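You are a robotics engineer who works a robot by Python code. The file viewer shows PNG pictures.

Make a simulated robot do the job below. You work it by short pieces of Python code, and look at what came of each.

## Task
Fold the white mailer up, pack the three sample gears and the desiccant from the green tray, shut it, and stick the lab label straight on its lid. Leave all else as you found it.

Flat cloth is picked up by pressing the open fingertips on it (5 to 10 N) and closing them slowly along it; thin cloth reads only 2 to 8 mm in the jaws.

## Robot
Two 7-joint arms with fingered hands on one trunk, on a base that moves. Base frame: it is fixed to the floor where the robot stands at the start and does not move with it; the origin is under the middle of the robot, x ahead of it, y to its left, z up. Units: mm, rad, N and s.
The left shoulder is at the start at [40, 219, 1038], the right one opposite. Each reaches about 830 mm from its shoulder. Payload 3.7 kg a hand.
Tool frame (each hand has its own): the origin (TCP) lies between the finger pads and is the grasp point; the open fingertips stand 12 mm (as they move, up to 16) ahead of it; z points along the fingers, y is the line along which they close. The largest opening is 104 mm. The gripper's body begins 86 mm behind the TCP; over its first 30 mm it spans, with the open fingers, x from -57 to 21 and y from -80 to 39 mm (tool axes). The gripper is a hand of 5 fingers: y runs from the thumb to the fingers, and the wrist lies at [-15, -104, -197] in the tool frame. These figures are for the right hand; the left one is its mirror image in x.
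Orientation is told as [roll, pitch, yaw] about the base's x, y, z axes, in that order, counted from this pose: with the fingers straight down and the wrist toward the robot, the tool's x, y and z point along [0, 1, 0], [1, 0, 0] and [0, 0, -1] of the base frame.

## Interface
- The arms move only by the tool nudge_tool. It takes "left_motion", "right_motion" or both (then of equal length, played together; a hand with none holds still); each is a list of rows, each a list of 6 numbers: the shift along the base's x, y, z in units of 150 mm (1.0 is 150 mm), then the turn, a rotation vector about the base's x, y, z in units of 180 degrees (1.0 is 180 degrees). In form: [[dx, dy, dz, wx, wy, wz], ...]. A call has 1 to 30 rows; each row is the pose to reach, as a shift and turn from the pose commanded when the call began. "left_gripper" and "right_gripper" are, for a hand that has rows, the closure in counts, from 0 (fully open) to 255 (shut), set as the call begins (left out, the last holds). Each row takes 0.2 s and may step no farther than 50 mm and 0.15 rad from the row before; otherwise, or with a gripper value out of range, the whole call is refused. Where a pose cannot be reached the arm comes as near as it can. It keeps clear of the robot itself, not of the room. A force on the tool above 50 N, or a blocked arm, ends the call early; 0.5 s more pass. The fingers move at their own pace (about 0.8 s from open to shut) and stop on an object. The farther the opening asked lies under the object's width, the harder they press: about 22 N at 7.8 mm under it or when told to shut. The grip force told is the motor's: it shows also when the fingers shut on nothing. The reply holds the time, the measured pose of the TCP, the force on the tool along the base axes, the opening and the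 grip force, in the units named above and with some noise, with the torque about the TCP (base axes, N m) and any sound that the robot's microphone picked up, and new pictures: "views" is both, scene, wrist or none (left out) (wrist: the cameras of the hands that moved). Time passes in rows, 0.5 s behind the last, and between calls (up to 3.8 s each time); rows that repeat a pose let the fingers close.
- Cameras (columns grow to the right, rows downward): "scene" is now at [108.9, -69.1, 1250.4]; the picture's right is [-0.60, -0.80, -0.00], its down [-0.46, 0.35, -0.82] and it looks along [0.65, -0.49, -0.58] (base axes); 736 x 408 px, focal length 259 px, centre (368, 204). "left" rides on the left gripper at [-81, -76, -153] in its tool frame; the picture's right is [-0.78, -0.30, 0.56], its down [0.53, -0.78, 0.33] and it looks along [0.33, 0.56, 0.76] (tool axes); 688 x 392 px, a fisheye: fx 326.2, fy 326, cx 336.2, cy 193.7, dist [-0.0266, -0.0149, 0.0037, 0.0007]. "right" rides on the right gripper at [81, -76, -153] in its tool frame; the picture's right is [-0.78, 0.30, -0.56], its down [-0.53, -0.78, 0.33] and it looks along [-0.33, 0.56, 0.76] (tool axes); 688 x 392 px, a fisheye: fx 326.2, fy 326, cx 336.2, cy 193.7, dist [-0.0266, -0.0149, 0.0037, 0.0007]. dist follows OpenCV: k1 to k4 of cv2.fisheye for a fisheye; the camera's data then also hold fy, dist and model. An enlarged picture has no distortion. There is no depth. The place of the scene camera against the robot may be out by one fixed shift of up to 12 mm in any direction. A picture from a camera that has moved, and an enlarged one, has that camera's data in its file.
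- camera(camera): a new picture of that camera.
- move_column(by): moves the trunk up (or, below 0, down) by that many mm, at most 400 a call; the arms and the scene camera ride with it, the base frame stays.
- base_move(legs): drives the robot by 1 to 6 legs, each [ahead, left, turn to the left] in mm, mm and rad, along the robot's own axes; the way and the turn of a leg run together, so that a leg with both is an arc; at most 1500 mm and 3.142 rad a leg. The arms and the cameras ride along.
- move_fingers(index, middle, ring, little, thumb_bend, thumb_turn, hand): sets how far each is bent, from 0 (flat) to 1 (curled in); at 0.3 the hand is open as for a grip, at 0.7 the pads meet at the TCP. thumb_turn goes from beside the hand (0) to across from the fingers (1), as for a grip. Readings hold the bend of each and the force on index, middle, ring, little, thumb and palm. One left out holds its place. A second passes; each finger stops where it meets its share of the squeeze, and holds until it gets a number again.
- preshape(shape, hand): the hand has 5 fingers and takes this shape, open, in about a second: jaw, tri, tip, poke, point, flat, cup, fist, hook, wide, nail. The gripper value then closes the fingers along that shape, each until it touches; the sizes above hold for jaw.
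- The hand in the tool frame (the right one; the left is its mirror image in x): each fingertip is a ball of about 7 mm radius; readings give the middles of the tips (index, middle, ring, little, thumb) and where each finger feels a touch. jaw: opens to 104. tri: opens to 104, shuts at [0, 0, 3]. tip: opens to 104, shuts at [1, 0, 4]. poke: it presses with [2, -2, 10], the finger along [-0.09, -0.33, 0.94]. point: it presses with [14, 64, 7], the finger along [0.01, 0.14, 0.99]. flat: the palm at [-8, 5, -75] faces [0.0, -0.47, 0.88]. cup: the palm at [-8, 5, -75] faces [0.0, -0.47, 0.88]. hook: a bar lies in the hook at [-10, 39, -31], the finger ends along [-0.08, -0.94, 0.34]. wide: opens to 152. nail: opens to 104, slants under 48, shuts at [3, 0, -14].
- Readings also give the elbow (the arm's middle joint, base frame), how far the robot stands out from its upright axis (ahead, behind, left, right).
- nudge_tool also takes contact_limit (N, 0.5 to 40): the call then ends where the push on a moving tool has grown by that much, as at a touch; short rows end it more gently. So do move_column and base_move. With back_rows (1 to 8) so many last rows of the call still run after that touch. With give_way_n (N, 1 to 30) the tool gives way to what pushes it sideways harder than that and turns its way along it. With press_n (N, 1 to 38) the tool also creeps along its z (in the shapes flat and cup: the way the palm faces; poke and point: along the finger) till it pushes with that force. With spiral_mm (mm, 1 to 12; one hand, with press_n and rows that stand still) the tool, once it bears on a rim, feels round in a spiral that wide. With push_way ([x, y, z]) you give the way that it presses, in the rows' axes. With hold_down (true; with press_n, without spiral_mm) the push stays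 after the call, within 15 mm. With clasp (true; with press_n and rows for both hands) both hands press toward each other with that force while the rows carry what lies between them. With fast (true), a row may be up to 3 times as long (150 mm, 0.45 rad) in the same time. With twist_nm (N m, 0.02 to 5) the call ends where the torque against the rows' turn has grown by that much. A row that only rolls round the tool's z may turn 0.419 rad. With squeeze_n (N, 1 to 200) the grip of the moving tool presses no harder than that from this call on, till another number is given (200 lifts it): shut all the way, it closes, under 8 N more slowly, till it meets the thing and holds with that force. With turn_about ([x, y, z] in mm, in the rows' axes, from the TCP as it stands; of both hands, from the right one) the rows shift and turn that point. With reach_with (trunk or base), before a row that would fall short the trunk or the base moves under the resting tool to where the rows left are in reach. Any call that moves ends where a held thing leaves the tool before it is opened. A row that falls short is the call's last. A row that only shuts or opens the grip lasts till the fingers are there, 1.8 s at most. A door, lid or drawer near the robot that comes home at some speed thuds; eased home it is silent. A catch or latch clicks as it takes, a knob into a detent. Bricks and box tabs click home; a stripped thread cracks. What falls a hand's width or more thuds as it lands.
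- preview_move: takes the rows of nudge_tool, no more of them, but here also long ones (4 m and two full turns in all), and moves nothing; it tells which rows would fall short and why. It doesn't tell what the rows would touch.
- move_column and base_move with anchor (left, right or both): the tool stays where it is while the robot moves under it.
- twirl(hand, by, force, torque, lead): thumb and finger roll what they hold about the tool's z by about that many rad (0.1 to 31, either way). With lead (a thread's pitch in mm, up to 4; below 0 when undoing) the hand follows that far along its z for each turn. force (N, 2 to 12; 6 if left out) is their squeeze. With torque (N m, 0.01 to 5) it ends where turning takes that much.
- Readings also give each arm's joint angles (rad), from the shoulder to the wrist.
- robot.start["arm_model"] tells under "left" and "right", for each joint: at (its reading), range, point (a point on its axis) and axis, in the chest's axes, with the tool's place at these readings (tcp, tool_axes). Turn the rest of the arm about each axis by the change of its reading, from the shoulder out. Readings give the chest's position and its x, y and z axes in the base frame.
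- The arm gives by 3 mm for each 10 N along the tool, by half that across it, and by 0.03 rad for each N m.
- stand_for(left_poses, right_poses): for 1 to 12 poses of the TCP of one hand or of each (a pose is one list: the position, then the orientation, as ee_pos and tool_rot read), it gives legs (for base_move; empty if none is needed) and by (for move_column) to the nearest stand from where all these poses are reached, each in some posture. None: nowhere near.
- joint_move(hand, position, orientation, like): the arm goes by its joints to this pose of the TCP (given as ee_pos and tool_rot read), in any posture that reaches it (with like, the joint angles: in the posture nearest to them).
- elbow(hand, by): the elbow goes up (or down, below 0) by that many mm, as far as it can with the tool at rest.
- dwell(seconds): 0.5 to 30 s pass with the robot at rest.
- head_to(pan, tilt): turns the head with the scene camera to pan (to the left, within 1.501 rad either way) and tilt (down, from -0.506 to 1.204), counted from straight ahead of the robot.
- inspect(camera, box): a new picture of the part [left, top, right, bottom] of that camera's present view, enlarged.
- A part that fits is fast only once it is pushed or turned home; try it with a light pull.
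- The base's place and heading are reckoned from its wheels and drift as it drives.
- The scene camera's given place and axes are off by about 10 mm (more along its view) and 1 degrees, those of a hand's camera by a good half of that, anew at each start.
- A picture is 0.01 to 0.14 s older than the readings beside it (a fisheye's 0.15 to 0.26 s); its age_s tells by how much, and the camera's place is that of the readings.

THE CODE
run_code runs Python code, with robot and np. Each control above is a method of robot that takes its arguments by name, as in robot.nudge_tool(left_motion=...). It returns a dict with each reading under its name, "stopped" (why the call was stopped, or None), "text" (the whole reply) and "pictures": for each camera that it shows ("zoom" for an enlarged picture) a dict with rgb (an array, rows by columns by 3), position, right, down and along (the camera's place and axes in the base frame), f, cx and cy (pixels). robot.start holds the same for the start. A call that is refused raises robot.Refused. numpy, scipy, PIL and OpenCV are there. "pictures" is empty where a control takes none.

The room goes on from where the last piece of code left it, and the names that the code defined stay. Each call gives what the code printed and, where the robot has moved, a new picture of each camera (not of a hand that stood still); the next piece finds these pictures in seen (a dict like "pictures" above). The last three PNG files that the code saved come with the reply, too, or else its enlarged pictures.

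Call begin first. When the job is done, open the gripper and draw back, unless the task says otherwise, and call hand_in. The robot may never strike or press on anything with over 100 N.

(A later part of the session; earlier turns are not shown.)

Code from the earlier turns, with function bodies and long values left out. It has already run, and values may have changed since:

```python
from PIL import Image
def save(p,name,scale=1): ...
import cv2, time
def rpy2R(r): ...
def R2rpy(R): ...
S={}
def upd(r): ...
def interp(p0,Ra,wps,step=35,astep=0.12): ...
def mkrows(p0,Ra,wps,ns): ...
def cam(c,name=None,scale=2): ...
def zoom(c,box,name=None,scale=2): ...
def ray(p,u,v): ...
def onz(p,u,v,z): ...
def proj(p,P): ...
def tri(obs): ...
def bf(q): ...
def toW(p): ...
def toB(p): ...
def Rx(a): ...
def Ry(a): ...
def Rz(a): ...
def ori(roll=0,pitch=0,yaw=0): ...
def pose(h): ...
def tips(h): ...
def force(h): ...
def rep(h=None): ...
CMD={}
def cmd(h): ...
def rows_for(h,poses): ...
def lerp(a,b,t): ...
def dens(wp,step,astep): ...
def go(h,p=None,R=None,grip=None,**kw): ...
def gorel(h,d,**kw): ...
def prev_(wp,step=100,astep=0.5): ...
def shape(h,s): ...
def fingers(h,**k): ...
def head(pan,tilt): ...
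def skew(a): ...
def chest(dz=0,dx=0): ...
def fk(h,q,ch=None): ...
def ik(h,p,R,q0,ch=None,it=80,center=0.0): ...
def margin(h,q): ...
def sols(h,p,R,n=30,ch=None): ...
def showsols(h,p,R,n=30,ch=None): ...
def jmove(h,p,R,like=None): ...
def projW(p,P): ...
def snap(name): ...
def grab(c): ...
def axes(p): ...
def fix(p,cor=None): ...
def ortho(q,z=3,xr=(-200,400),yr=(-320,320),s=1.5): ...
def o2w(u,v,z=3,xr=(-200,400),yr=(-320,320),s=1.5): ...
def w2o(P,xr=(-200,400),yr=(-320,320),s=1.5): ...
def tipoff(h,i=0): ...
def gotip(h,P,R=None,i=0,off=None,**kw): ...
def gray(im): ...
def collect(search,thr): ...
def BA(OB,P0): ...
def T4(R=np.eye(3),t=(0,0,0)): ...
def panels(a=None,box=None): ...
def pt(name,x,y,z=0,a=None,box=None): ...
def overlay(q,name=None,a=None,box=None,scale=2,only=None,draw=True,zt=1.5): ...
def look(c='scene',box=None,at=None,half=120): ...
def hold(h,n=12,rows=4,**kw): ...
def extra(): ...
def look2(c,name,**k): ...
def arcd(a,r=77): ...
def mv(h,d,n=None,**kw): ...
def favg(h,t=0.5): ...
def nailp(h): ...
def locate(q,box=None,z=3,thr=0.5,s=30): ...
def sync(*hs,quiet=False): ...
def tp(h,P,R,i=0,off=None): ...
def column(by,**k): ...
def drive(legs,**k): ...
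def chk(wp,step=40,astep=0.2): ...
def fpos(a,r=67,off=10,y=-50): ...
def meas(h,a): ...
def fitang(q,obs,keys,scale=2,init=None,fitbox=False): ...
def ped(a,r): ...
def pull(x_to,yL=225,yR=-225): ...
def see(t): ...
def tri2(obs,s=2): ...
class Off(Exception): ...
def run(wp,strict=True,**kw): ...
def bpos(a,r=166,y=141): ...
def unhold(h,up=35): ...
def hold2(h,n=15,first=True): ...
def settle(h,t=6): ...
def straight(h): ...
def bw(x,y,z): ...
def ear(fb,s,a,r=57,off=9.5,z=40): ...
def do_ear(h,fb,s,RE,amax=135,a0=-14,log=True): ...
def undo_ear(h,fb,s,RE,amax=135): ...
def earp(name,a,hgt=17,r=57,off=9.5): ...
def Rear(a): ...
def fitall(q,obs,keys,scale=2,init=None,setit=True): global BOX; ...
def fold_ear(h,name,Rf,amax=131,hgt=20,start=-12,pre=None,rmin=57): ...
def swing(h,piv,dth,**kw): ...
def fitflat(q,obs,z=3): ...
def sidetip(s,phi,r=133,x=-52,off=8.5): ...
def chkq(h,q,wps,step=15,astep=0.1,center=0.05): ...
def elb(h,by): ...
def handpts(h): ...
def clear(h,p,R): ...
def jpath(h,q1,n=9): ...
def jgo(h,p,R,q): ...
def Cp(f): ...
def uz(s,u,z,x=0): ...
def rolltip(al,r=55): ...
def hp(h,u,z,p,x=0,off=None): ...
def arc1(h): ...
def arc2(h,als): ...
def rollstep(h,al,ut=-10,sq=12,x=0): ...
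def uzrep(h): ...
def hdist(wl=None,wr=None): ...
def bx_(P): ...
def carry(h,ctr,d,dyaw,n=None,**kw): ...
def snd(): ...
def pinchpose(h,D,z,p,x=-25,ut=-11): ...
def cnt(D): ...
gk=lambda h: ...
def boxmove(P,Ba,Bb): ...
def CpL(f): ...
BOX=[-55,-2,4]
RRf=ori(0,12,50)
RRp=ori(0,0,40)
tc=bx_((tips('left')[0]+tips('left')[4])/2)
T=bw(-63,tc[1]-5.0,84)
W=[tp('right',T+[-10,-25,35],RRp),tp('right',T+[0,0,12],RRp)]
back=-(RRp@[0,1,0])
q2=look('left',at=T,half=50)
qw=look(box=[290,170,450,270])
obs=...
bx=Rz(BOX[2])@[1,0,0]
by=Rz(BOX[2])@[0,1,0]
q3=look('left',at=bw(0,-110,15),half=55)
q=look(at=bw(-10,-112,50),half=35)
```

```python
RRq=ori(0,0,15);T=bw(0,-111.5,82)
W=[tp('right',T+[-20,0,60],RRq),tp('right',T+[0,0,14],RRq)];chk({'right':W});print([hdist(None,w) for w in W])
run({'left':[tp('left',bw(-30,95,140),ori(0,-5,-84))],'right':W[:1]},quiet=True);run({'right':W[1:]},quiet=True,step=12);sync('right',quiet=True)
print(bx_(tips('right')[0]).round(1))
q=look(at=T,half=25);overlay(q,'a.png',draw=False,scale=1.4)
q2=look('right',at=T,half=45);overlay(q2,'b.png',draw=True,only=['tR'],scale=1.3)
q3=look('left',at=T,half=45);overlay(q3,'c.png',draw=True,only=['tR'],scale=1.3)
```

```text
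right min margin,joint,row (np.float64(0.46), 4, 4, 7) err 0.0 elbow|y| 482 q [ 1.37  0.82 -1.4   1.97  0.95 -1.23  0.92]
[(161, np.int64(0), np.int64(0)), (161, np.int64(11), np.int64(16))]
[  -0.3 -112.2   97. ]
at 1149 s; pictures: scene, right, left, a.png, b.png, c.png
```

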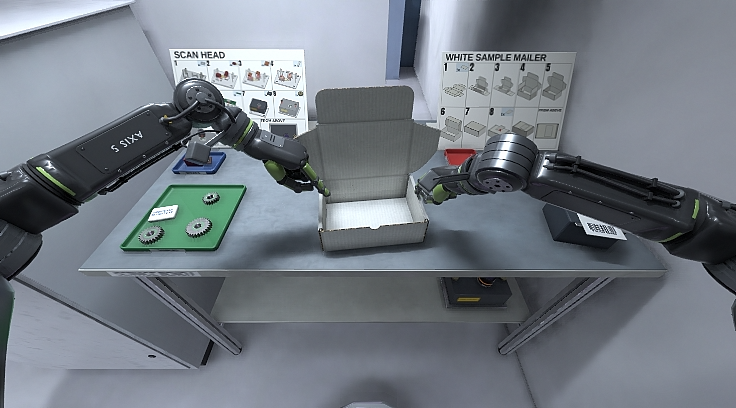

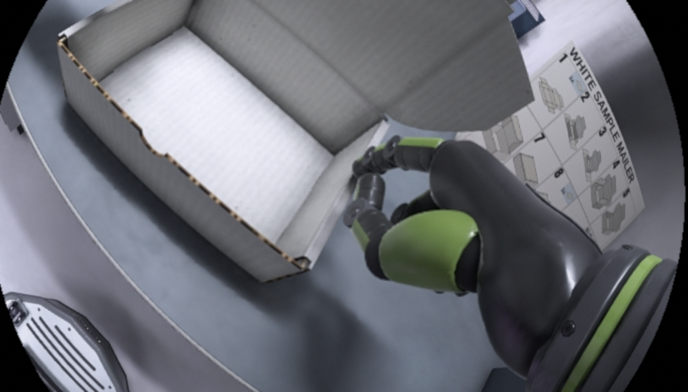

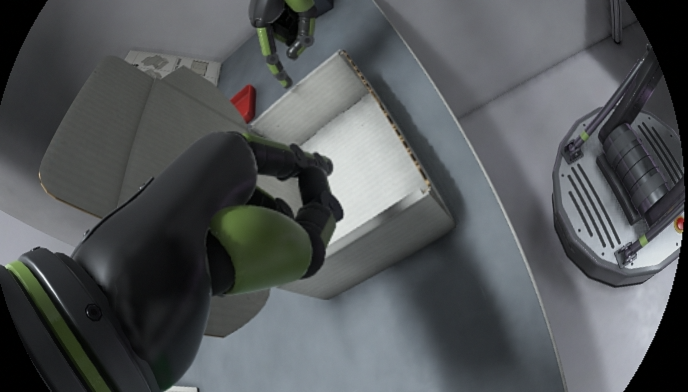

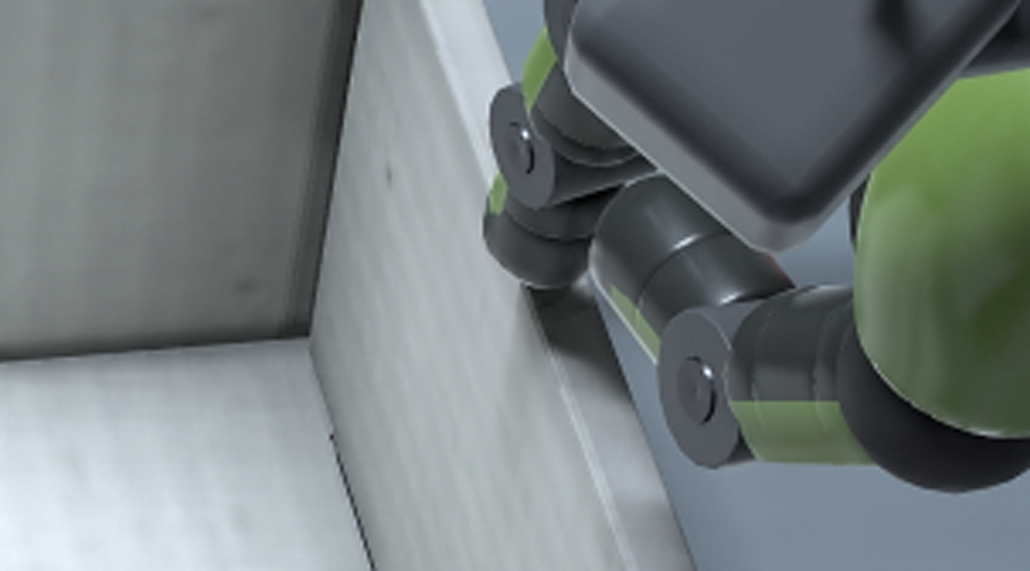

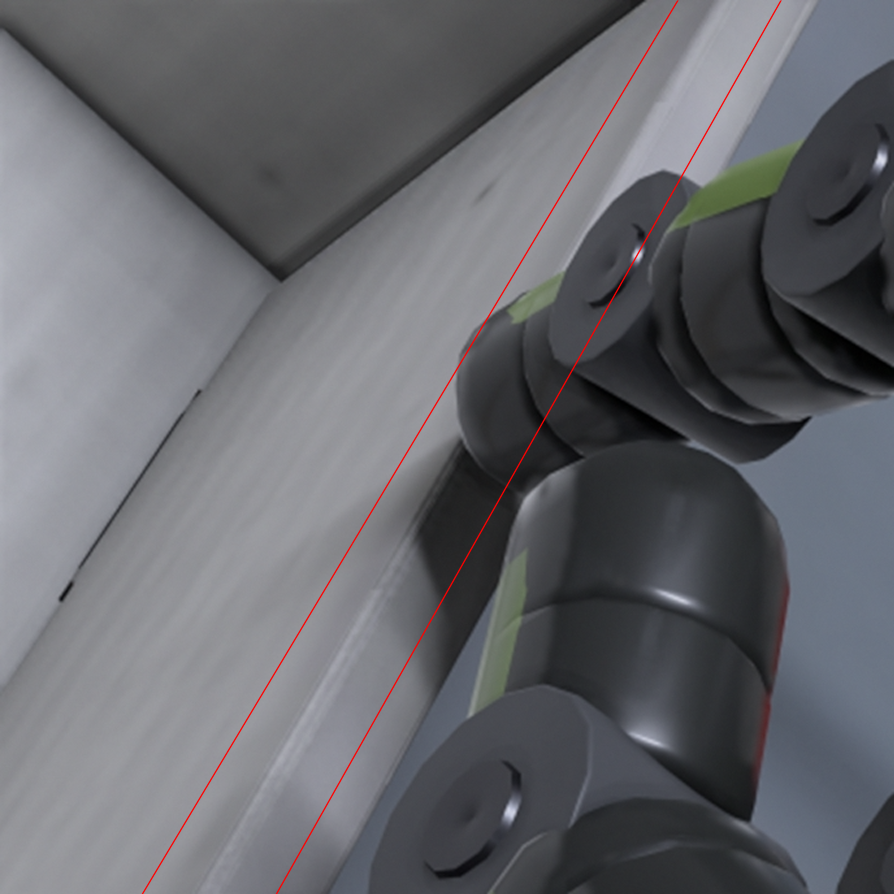

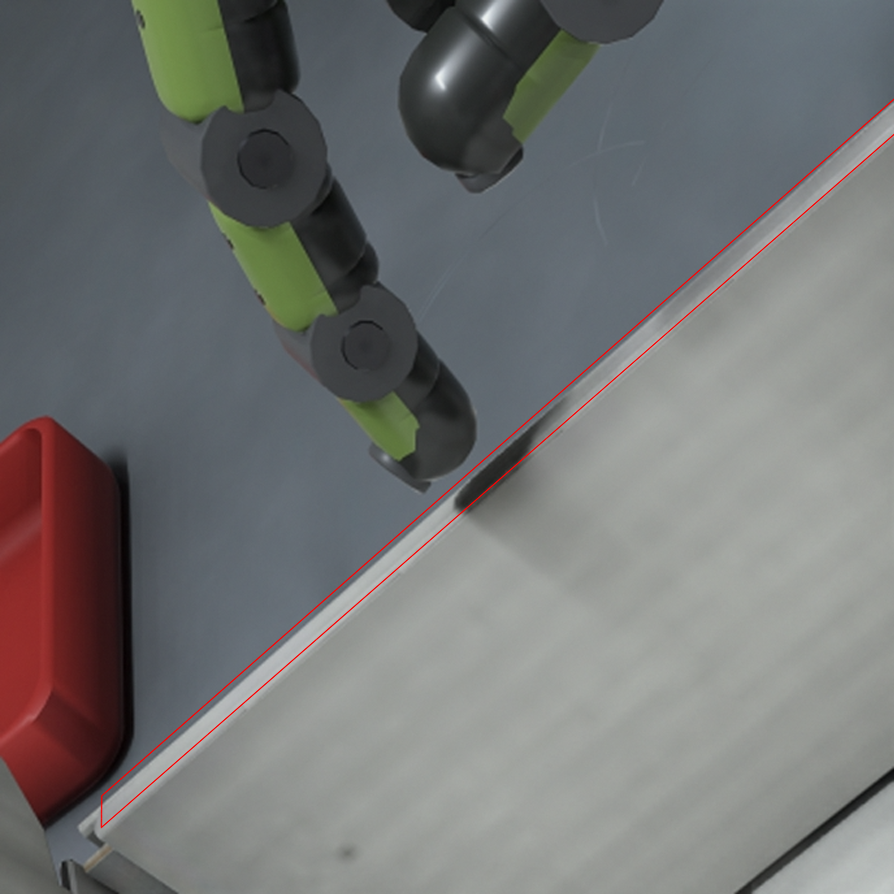

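```python
mv('right',-by*2.0,n=1,quiet=True)
mv('right',[0,0,-7],n=5,contact_limit=1.5,quiet=True)
back=-(RRq@[0,1,0])
for k in range(11):
    mv('right',back*1.2+[0,0,-3],n=2,quiet=True);CMD.pop('right',None)
    print(bx_(tips('right')[0]).round(1),force('right').round(1),S['right_touch'][0],snd())
    if force('right')[2]>23 or abs(bx_(tips('right')[0])[1]+114)>5: break
upd(robot.dwell(seconds=5));print(snd(),force('right').round(1))
q3=look('left',at=bw(0,-110,15),half=45);overlay(q3,'b.png',draw=False,scale=1.4)
CMD.pop('right',None);mv('right',-back*8+[0,0,30],n=6,quiet=True);CMD.pop('right',None);print(snd())
upd(robot.dwell(seconds=2));print(snd())
q3=look('left',at=bw(0,-110,15),half=45);overlay(q3,'c.png',draw=False,scale=1.4)
```

```text
[  -0.8 -111.8   88.1] [-0.2 -0.5  0.7] [13.6, 62.7, 4.7] []
[  -0.5 -112.7   87.4] [-0.7 -1.1  5.7] [13.9, 65.0, 3.8] []
[   0.2 -111.8   87.9] [-0.5  0.9  7.6] [13.9, 67.9, 2.4] ['heard: click, click']
[  -1.7 -112.2   86.5] [ 1.5  0.3 10.8] [13.9, 67.2, 3.8] ['heard: click, click']
[  -1.6 -112.2   86.5] [ 3.5 -0.1 12.4] [14.2, 67.8, 3.8] []
[  -2.  -112.1   87.3] [ 3.5  1.2 16.5] [13.5, 67.9, 5.3] []
[  -2.  -111.9   86.8] [ 3.6  1.1 19.2] [13.9, 68.6, 4.0] []
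[  -2.3 -110.8   85.7] [ 3.7  1.2 22.3] [12.7, 68.0, 4.1] []
[  -0.4 -112.6   84.8] [ 6.7  1.9 24.2] [13.5, 68.4, 2.8] []
[] [ 7.3  1.8 25.3]
!! off right 20.8 0.073
[]
[]
at 1168 s; pictures: scene, right, b.png, c.png
```

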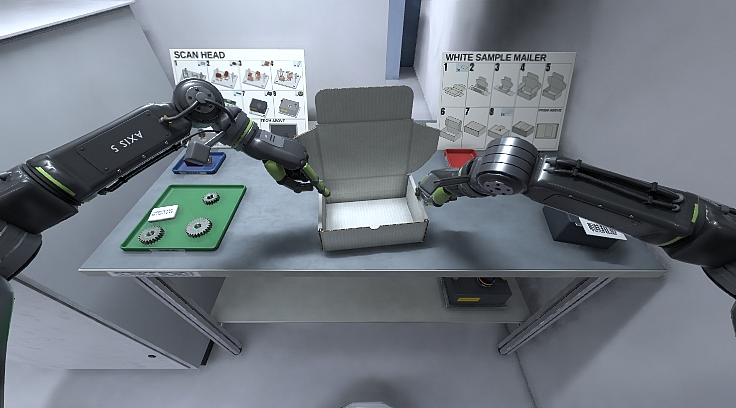

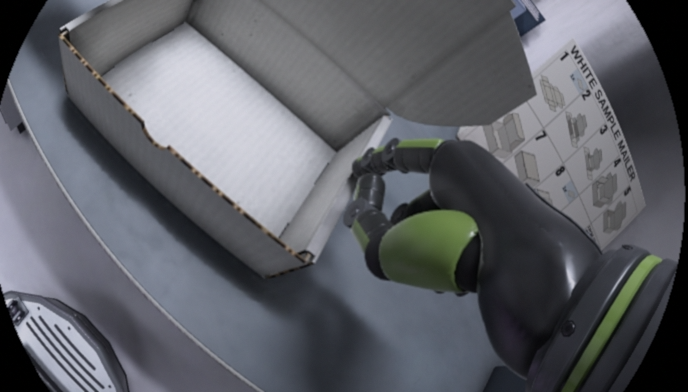

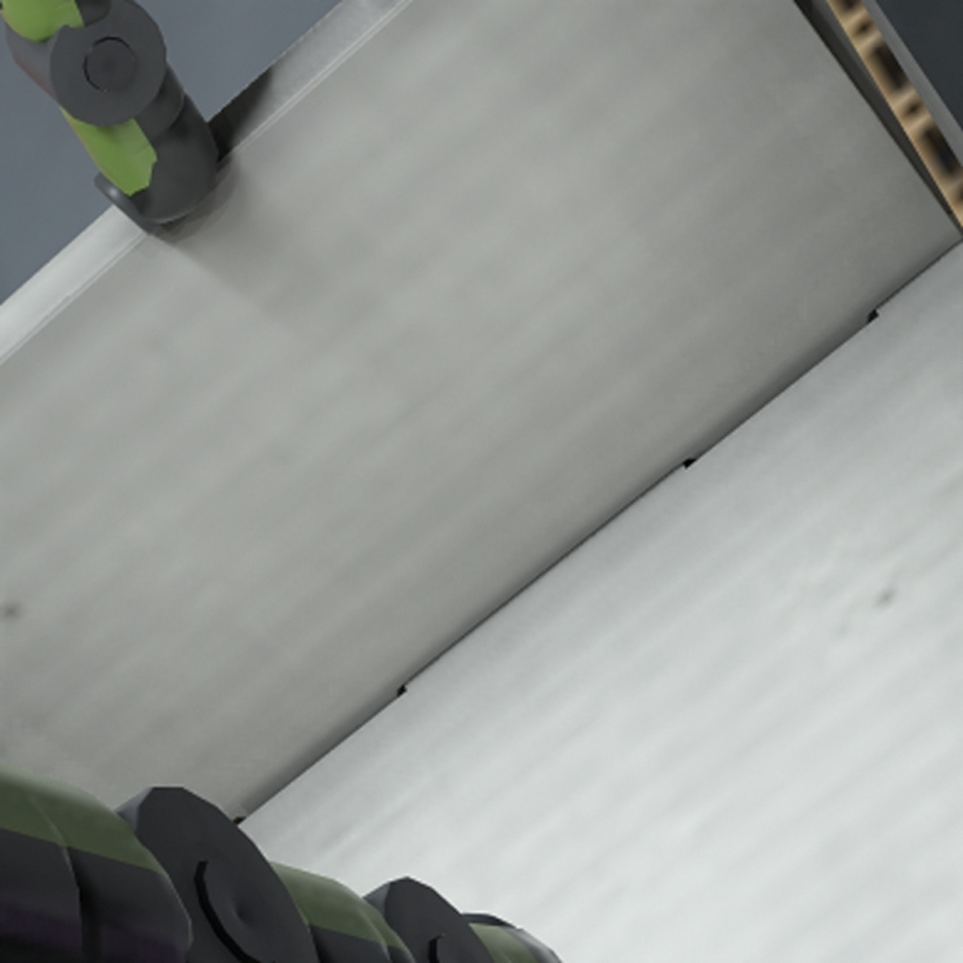

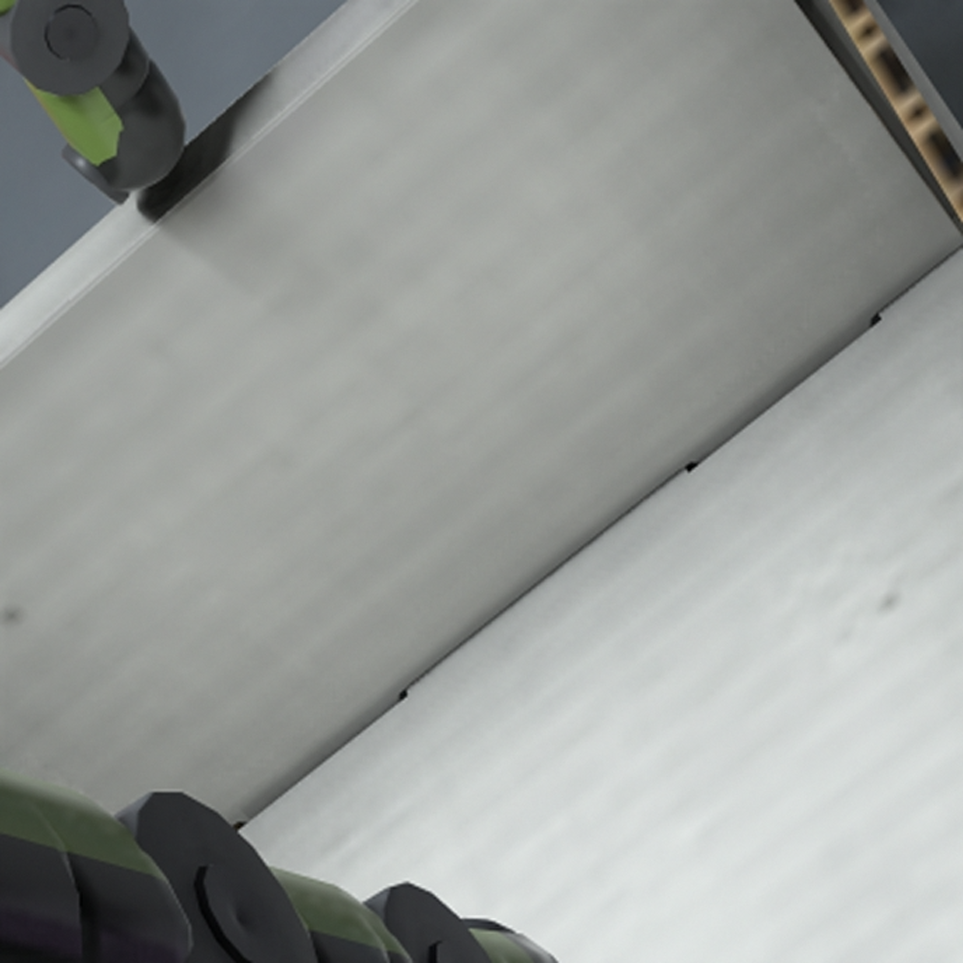

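```python
mv('right',[0,0,45],n=2,quiet=True)
run({'right':[tp('right',[-170,-260,170],ori(0,5,45))],'left':[tp('left',[-120,200,170],ori(0,0,-60))]},quiet=True)
head(0.55,0.75)
q=look(at=np.array([-30,460,5]),half=75);Image.fromarray(cv2.resize(q['rgb'],None,fx=2,fy=2,interpolation=cv2.INTER_CUBIC)).save('a.png');qs=q
print(S['left_joint angles'])
```

```text
[1.491, 1.213, -1.283, 1.848, -1.286, 1.19, 2.721]
at 1172 s; pictures: scene, right, left, a.png
```

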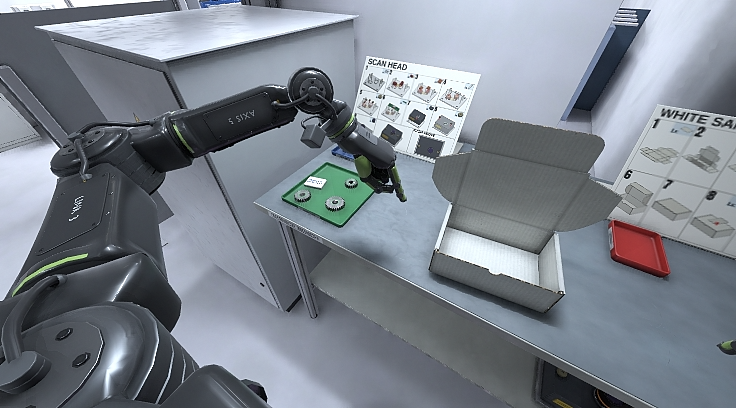

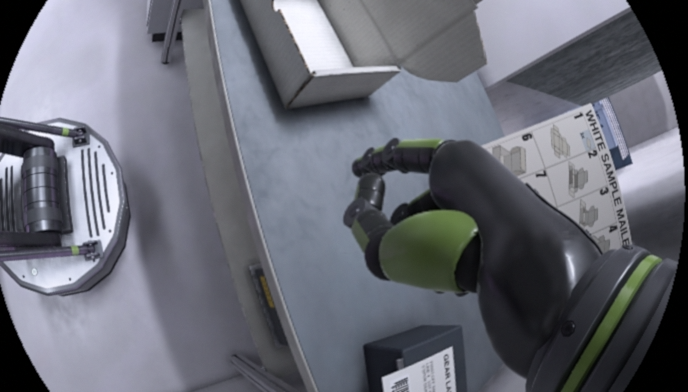

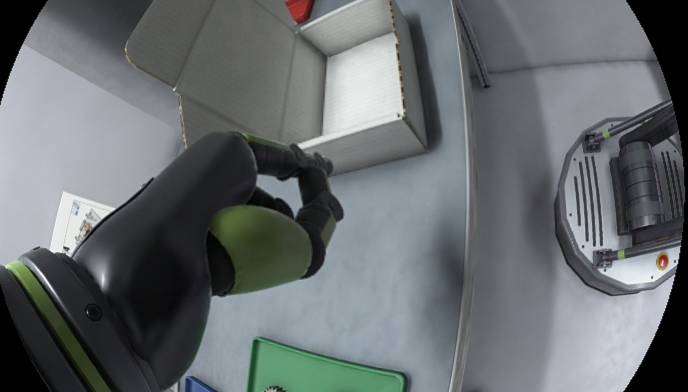

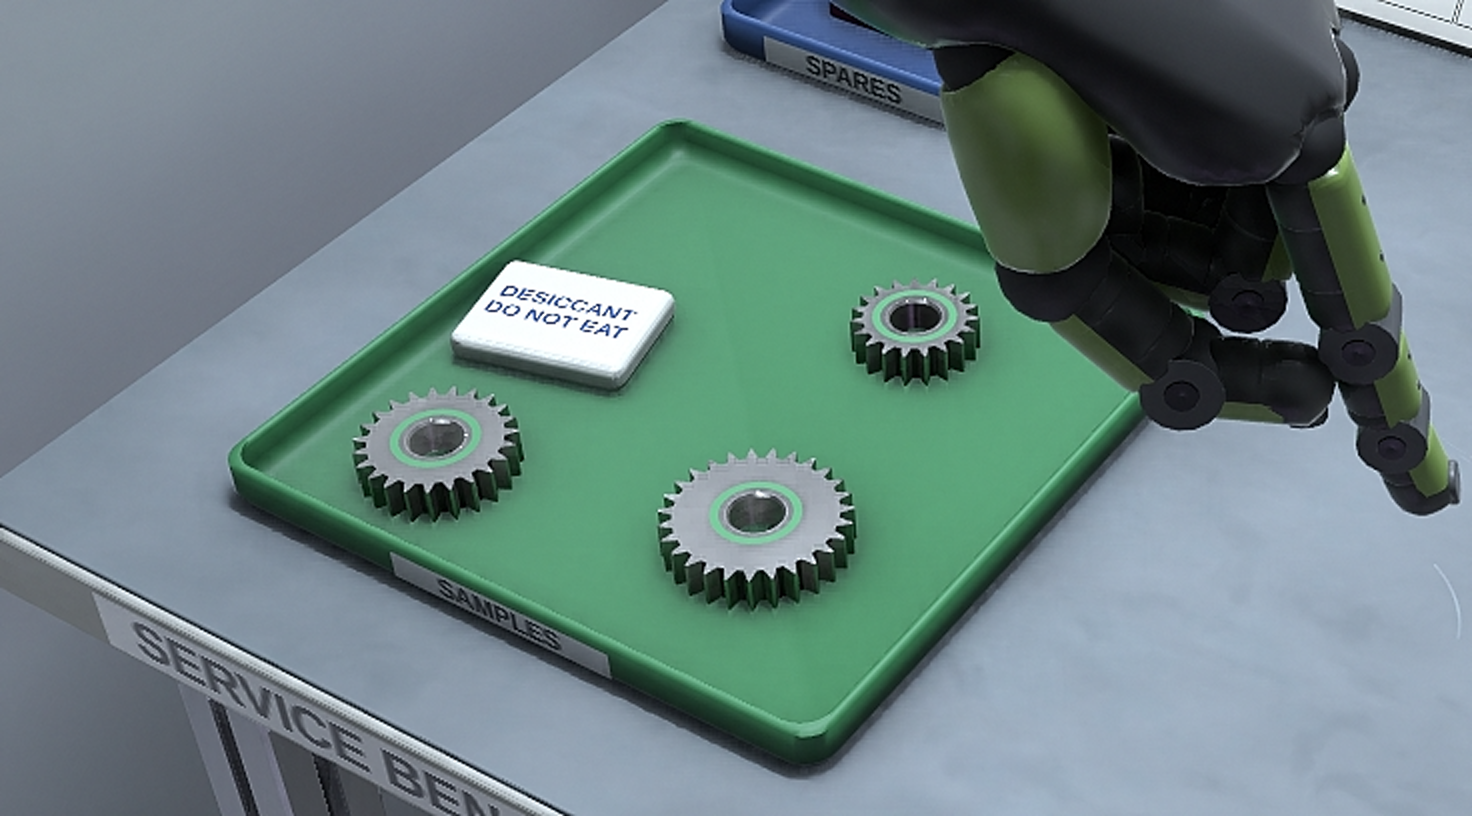

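```python
gotip('left',[-190,260,220],ori(0,0,-55),quiet=True);print(S['left_joint angles'])
g=tp('left',[-170,300,220],ori(0,0,-40))
qg,e=ik('left',g[0],g[1],[1.36,1.2,-1.06,2.0,1.7,-1.35,-0.1],center=0.05);print(qg.round(2),e)
jpath('left',qg,9)
```

```text
[1.553, 1.508, -1.182, 2.019, -1.159, 1.306, 2.744]
[ 1.34  1.56 -0.96  2.03  1.86 -1.28 -0.18] 2.1822482563681663e-08
[-193.  263.  218.] elb [-509.  542.  319.] {'table': 209, 'disp': 703, 'tray': 207, 'box': 190, 'lid': 201}
[-192.  192.  307.] elb [-511.  542.  318.] {'table': 298, 'disp': 657, 'tray': 292, 'box': 229, 'lid': 169}
[-174.  175.  409.] elb [-513.  542.  318.] {'table': 363, 'disp': 682, 'tray': 352, 'box': 320, 'lid': 198}
[-134.  208.  487.] elb [-515.  543.  318.] {'table': 371, 'disp': 749, 'tray': 358, 'box': 363, 'lid': 228}
[-80. 270. 511.] elb [-518.  543.  318.] {'table': 372, 'disp': 795, 'tray': 359, 'box': 375, 'lid': 236}
[-36. 329. 470.] elb [-520.  543.  318.] {'table': 372, 'disp': 795, 'tray': 360, 'box': 368, 'lid': 218}
[-26. 355. 381.] elb [-522.  543.  318.] {'table': 348, 'disp': 792, 'tray': 323, 'box': 352, 'lid': 182}
[-71. 340. 283.] elb [-524.  544.  318.] {'table': 274, 'disp': 789, 'tray': 249, 'box': 283, 'lid': 165}
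[-170.  300.  220.] elb [-527.  544.  319.] {'table': 210, 'disp': 738, 'tray': 193, 'box': 214, 'lid': 204}
at 1173 s; pictures: scene, left
```

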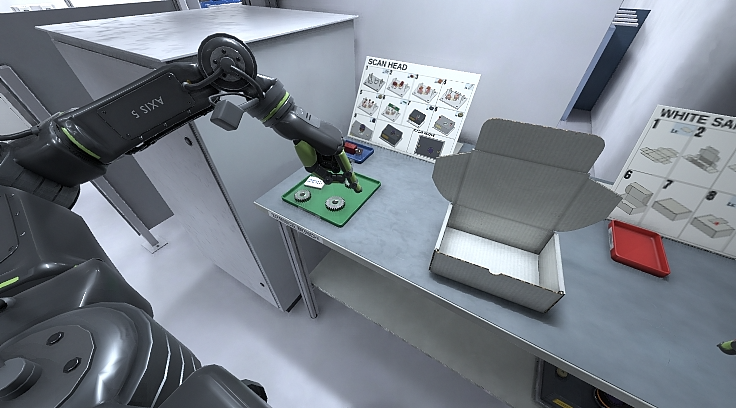

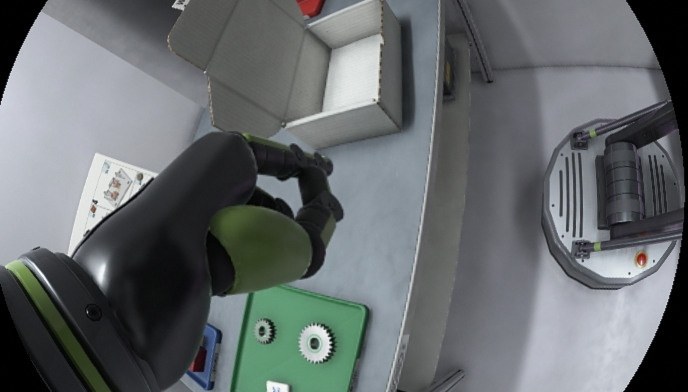

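```python
jgo('left',g[0],g[1],qg)
shape('left','tri');go('left',grip=0,quiet=True,squeeze_n=20);settle('left',3)
Rv=ori(0,0,0)
W=[(np.array([-45,500,130.]),Rv)];chk({'left':W})
run({'left':W});print(S['left_joint angles'])
qw_=look('left',at=np.array([-50,460,10]),half=130);Image.fromarray(cv2.resize(qw_['rgb'],None,fx=2,fy=2,interpolation=cv2.INTER_CUBIC)).save('a.png')
for n,uv in (('big',(757,511)),('mid',(437,437)),('small',(914,315)),('des',(563,312))): print(n,onz(qs,(uv[0]+.5)/2-.5,(uv[1]+.5)/2-.5,17).round(1))
```

```text
L p [-205.5  347.   223.3] rpy [  0.2   0.  -40.1] F [-0.1 -1.4  0.2] idx [-168.7  299.1  220.6] thb [-192.9  314.   250.6] w 0.1 ff [0.1, 0.0, 0.0, 0.0, 0.1, 0.0] elb [-530.  541.  318.]
[1.485, 1.569, -1.107, 2.025, 1.864, -1.274, -0.194]
tri [0.32, 0.34, 0.96, 0.97, 0.32, 0.96] [[-9.4, 53.6, 3.8], [9.7, 53.3, 5.0], [25.8, -8.5, -55.8], [36.1, -9.1, -62.2], [-1.6, -55.3, 2.9]]
left [[-7.3, 53.5, 3.8], [8.0, 59.1, 3.5], [25.1, -6.5, -56.4], [36.1, -9.1, -62.2], [0.0, -60.1, 1.5]]
left min margin,joint,row (np.float64(0.55), 4, 0, 7) err 0.0 elbow|y| 543 q [ 1.23  1.27 -1.06  1.38  1.37 -1.09  0.11]
L p [-47.6 500.3 127. ] rpy [-0.3  0.3  0.2] F [-0.5 -0.  -0.5] idx [  5.9 493.2 122.9] thb [-107.7  500.1  125.9] w 97.7 ff [0.0, 0.1, 0.1, 0.0, 0.1, 0.1] elb [-443.  524.  296.]
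[1.325, 1.29, -1.199, 1.377, 1.422, -1.051, 0.103]
big [-72.4 419.9  17. ]
mid [-95.6 521.4  17. ]
small [ 28.2 432.3  17. ]
des [-28.5 528.3  17. ]
at 1188 s; pictures: scene, left, a.png
```

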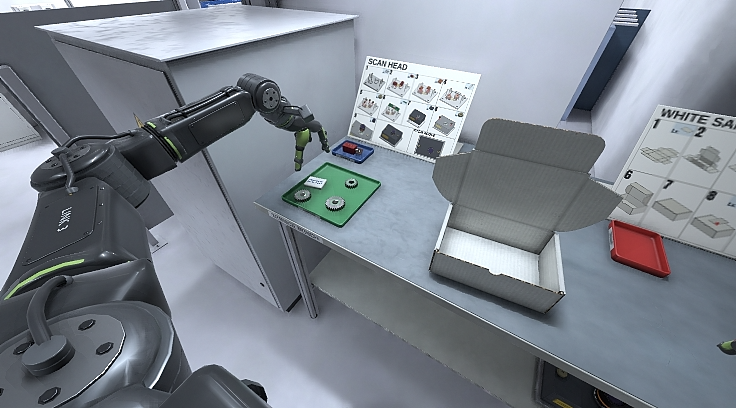

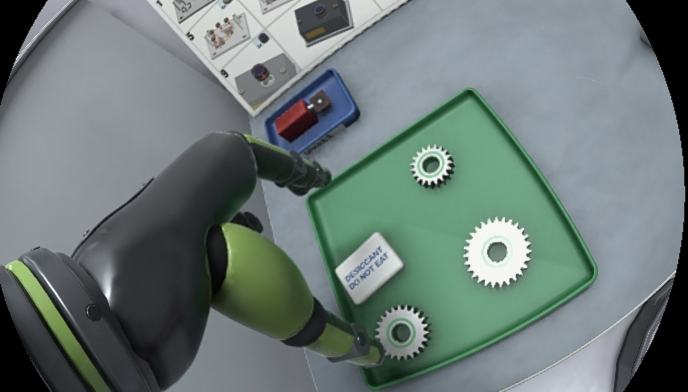

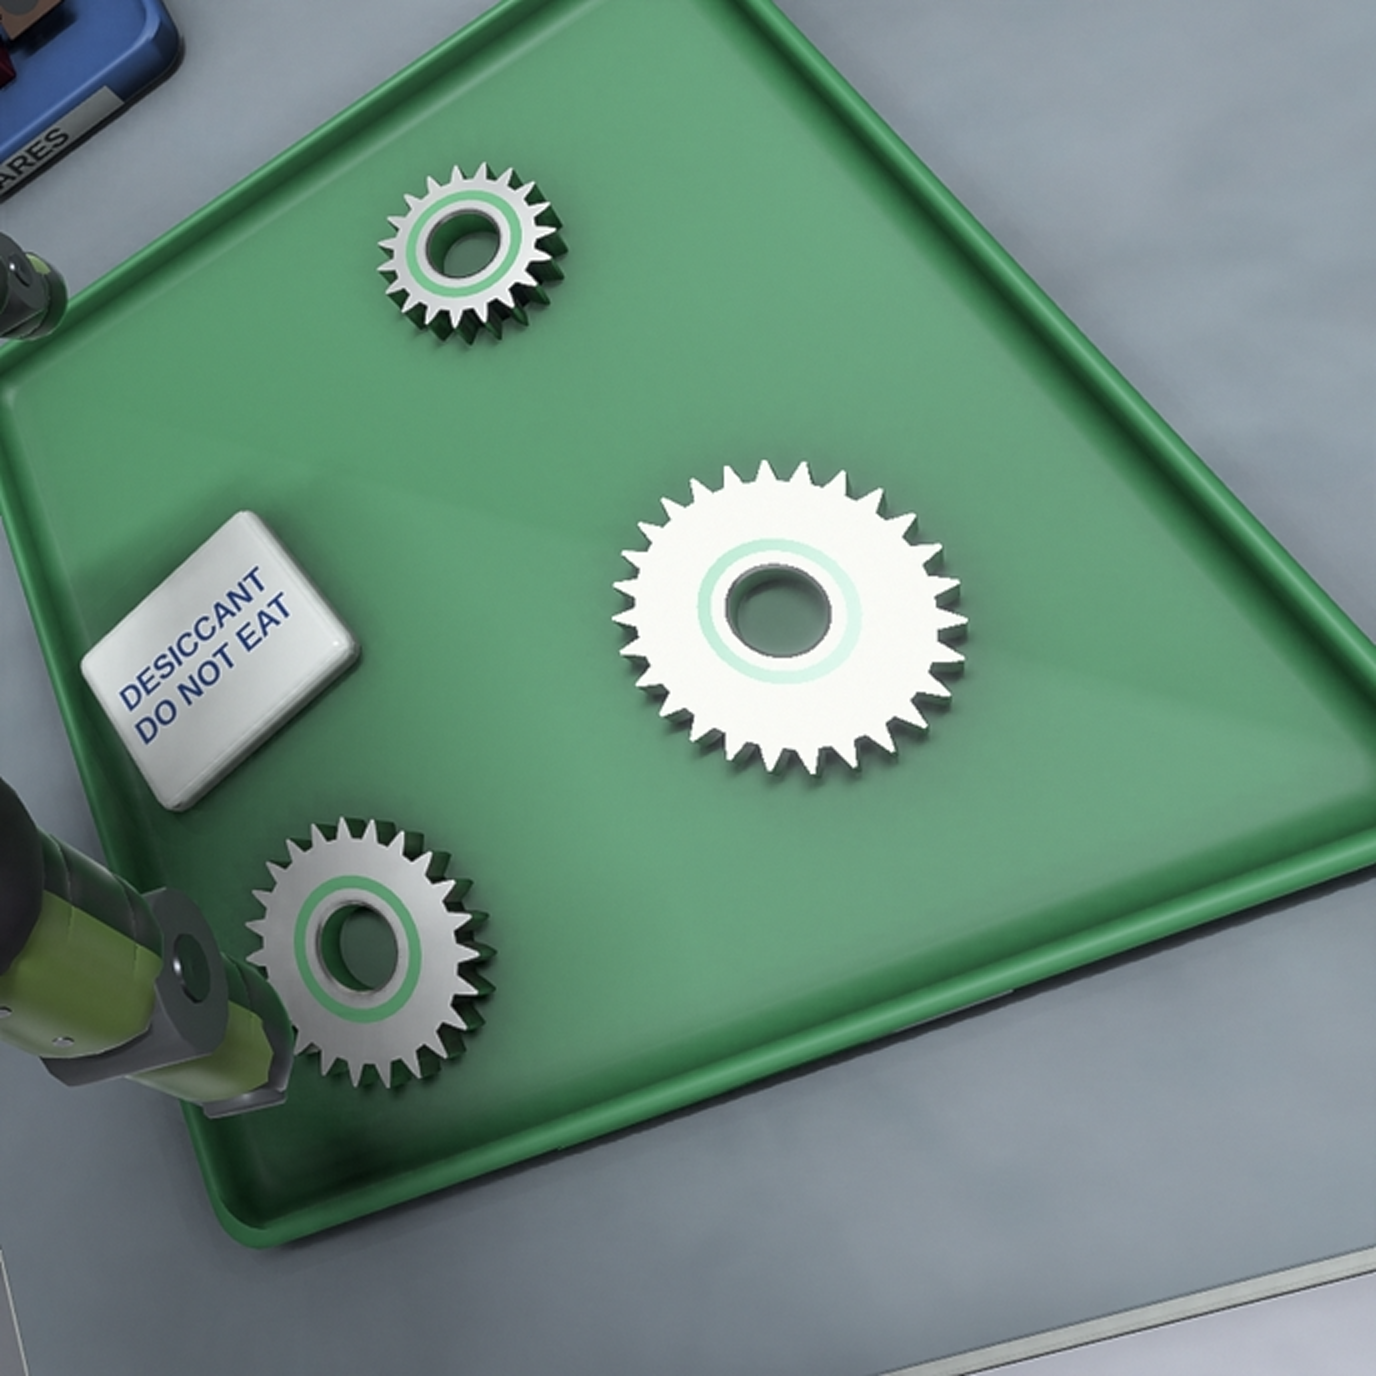

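```python
def on2(q,u,v,z): return onz(q,(u+.5)/2-.5,(v+.5)/2-.5,z)
IT={}
for n,a,b,rim in (('big',(757,511),(779,610),[(613,585),(966,622),(804,461),(812,773)]),('mid',(437,437),(357,948),[(247,925),(480,955),(343,817),(388,1087)]),('small',(914,315),(464,244),[(378,268),(556,232),(485,163),(455,327)])):
    P,e=tri2([(qs,*a),(qw_,*b)]);IT[n]=P;print(n,P.round(1),np.round(e,2),[round(float(np.linalg.norm(on2(qw_,*r,P[2])-on2(qw_,*b,P[2]))),1) for r in rim],on2(qw_,*b,17).round(1))
for a,b in (((513,261),(82,662)),((672,294),(245,512)),((620,372),(352,648)),((452,340),(172,805))):
    P,e=tri2([(qs,*a),(qw_,*b)]);print('des',P.round(1),np.round(e,2),on2(qw_,*b,12).round(1))
P,e=tri2([(qs,236,462),(qw_,240,1235)]);print('tray corner',P.round(1),e)
for uv in ((700,1095),(1300,865),(1100,340),(300,130),(50,600)): print(on2(qw_,*uv,15).round(0))
```

```text
big [-71.5 420.5  16.1] [0.08 0.08] [28.9, 28.2, 28.7, 28.6] [-71.7 420.5  17. ]
mid [-94.6 522.5  15.9] [0. 0.] [24.4, 24.6, 24.8, 24.4] [-94.7 522.1  17. ]
small [ 29.3 433.   16.1] [0.1 0.1] [20.7, 20.4, 20.6, 20.4] [ 28.9 432.9  17. ]
des [-12.1 563.   13.2] [0.34 0.34] [-11.4 563.4  12. ]
des [  0.9 508.3  12.9] [0.12 0.12] [  1.3 508.7  12. ]
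des [-39.6 497.9  13. ] [0.61 0.61] [-39.7 498.6  12. ]
des [-52.5 553.7  11.4] [0.64 0.64] [-52.3 552.9  12. ]
tray corner [-132.4  568.9   13.2] [0.3449430412107597, 0.3449430412107795]
[-136.  475.   15.]
[-134.  380.   15.]
[-54. 352.  15.]
[ 85. 452.  15.]
[  6. 565.  15.]
at 1188 s; pictures: none, as the robot has not moved
```

```python
IT['des']=np.array([-25.7,530.9,13])
def wcnt(w): return int(np.clip(255*(1-w/104),0,255))
def straddle(P,yaw,w,shift=0):
    R=ori(0,0,yaw);c=np.array([P[0],P[1],0])+R@[0,shift,0]
    W=[(c+[0,0,110],R),(c+[0,0,40],R)];chk({'left':W+[(c+[0,0,14],R)]})
    run({'left':W},quiet=True,lg=wcnt(w));sync('left',quiet=True)
    run({'left':[(c+[0,0,22],R)]},quiet=True,contact_limit=2.5,step=6)
    if not S['stopped']: run({'left':[(c+[0,0,11],R)]},quiet=True,contact_limit=2.5,step=1.5)
    rep('left');print(tips('left')[[0,1,4]].round(1).tolist())
straddle(IT['des'],14.4,51)
q=look('left',at=IT['des'],half=75);overlay(q,'a.png',draw=False,scale=1.5)
q=look(at=IT['des'],half=40);overlay(q,'b.png',draw=False,scale=1.5)
```

```text
left min margin,joint,row (np.float64(0.95), 6, 1, 5) err 0.0 elbow|y| 521 q [ 1.02  1.16 -1.1   1.22  1.16 -0.85  0.38]
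L p [-25.9 531.9  16.7] rpy [ 0.1 -0.1 14.6] F [0.9 0.9 1.4] idx [  8.  530.9  13.4] thb [-58.5 524.   13.2] w 51.6 ff [0.0, 0.5, 0.1, 0.0, 0.6, 0.0] elb [-420.  508.  266.]
STOPPED stopped in row 7 (left hand): the force on the tool changed by as much as was asked; the commanded pose now lies on the row's line, as far along as the tool got
  >> left_touch: [-, [13.2, 32.1, 12.9], -, -, [-3.9, -37.7, 10.4]]
[[8.0, 530.9, 13.4], [3.8, 548.6, 13.2], [-58.5, 524.0, 13.2]]
at 1197 s; pictures: scene, left, a.png, b.png
```

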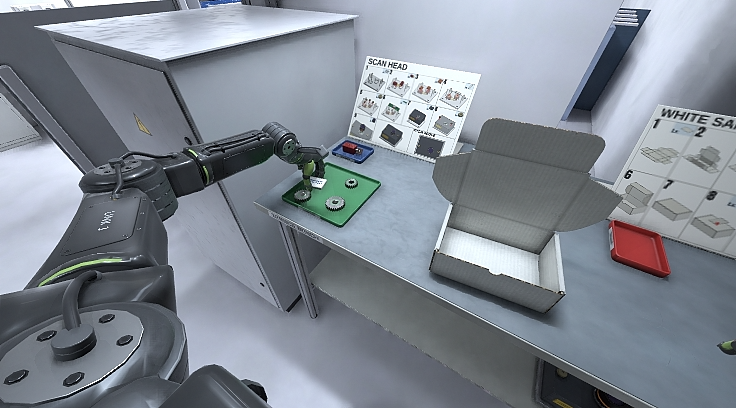

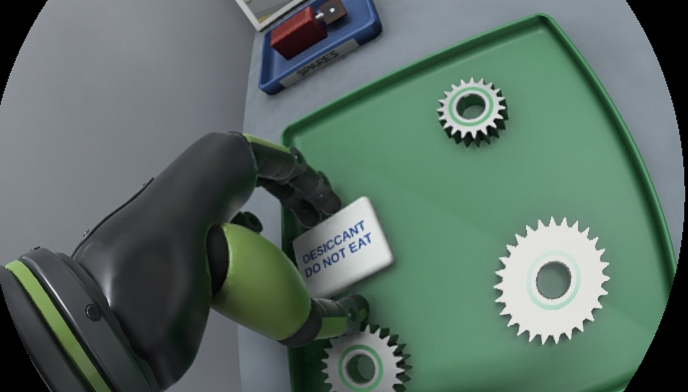

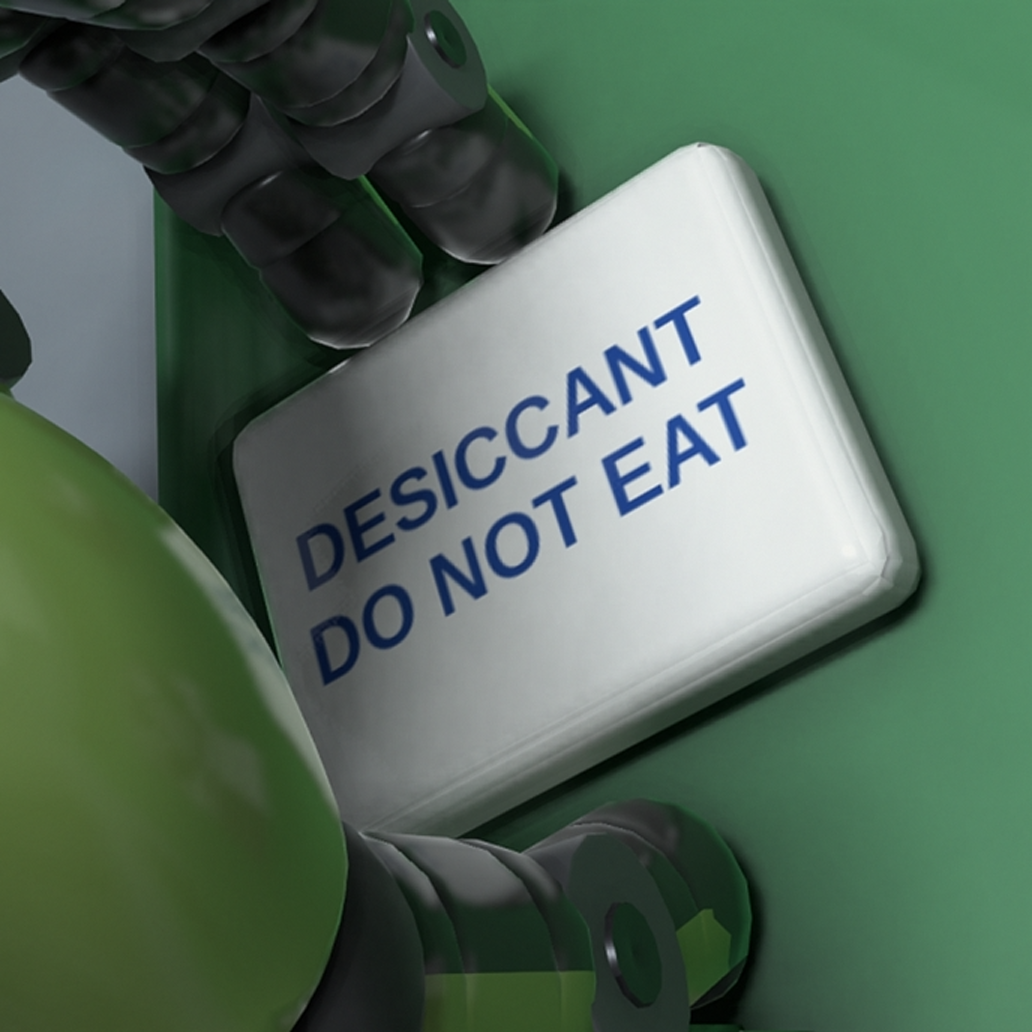

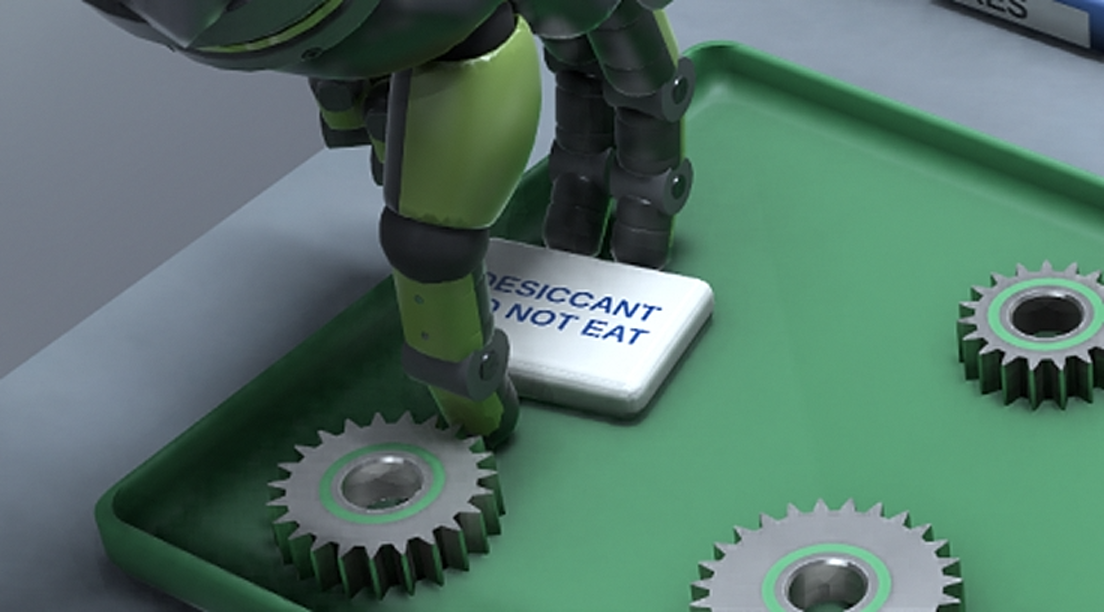

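```python
run({'left':[(None,None)]*6},lg=255,squeeze_n=7,press_n=2)
mv('left',[0,0,24],n=4);print(snd(),S['left_touch'])
q=look('left',at=pose('left')[0],half=75);overlay(q,'a.png',draw=False,scale=1.3)
q=look(at=pose('left')[0],half=40);overlay(q,'b.png',draw=False,scale=1.5)
```

```text
L p [-25.9 532.   16.6] rpy [ 0.1 -0.1 14.6] F [ 0.1 -0.   1.3] idx [  2.5 529.8  12.2] thb [-54.2 524.5  13.6] w 41.2 ff [4.5, 3.0, 0.1, 0.0, 6.8, 0.0] elb [-423.  508.  264.]
  >> left_touch: [[-10.3, 23.1, 6.5], [8.4, 23.1, 3.8], -, -, [-0.3, -23.9, 2.6]]
L p [-26.6 534.   40.1] rpy [ 0.1 -0.1 14.6] F [ 0.4 -0.3 -0.2] idx [  1.7 531.8  35.7] thb [-54.4 526.2  36.3] w 40.3 ff [3.4, 2.9, 0.0, 0.0, 6.2, 0.0] elb [-422.  510.  270.]
  >> left_touch: [[-8.5, 21.9, 3.8], [6.8, 21.5, 3.6], -, -, [-1.0, -23.2, 3.5]]
[] [[-8.5, 21.9, 3.8], [6.8, 21.5, 3.6], None, None, [-1.0, -23.2, 3.5]]
at 1200 s; pictures: scene, left, a.png, b.png
```

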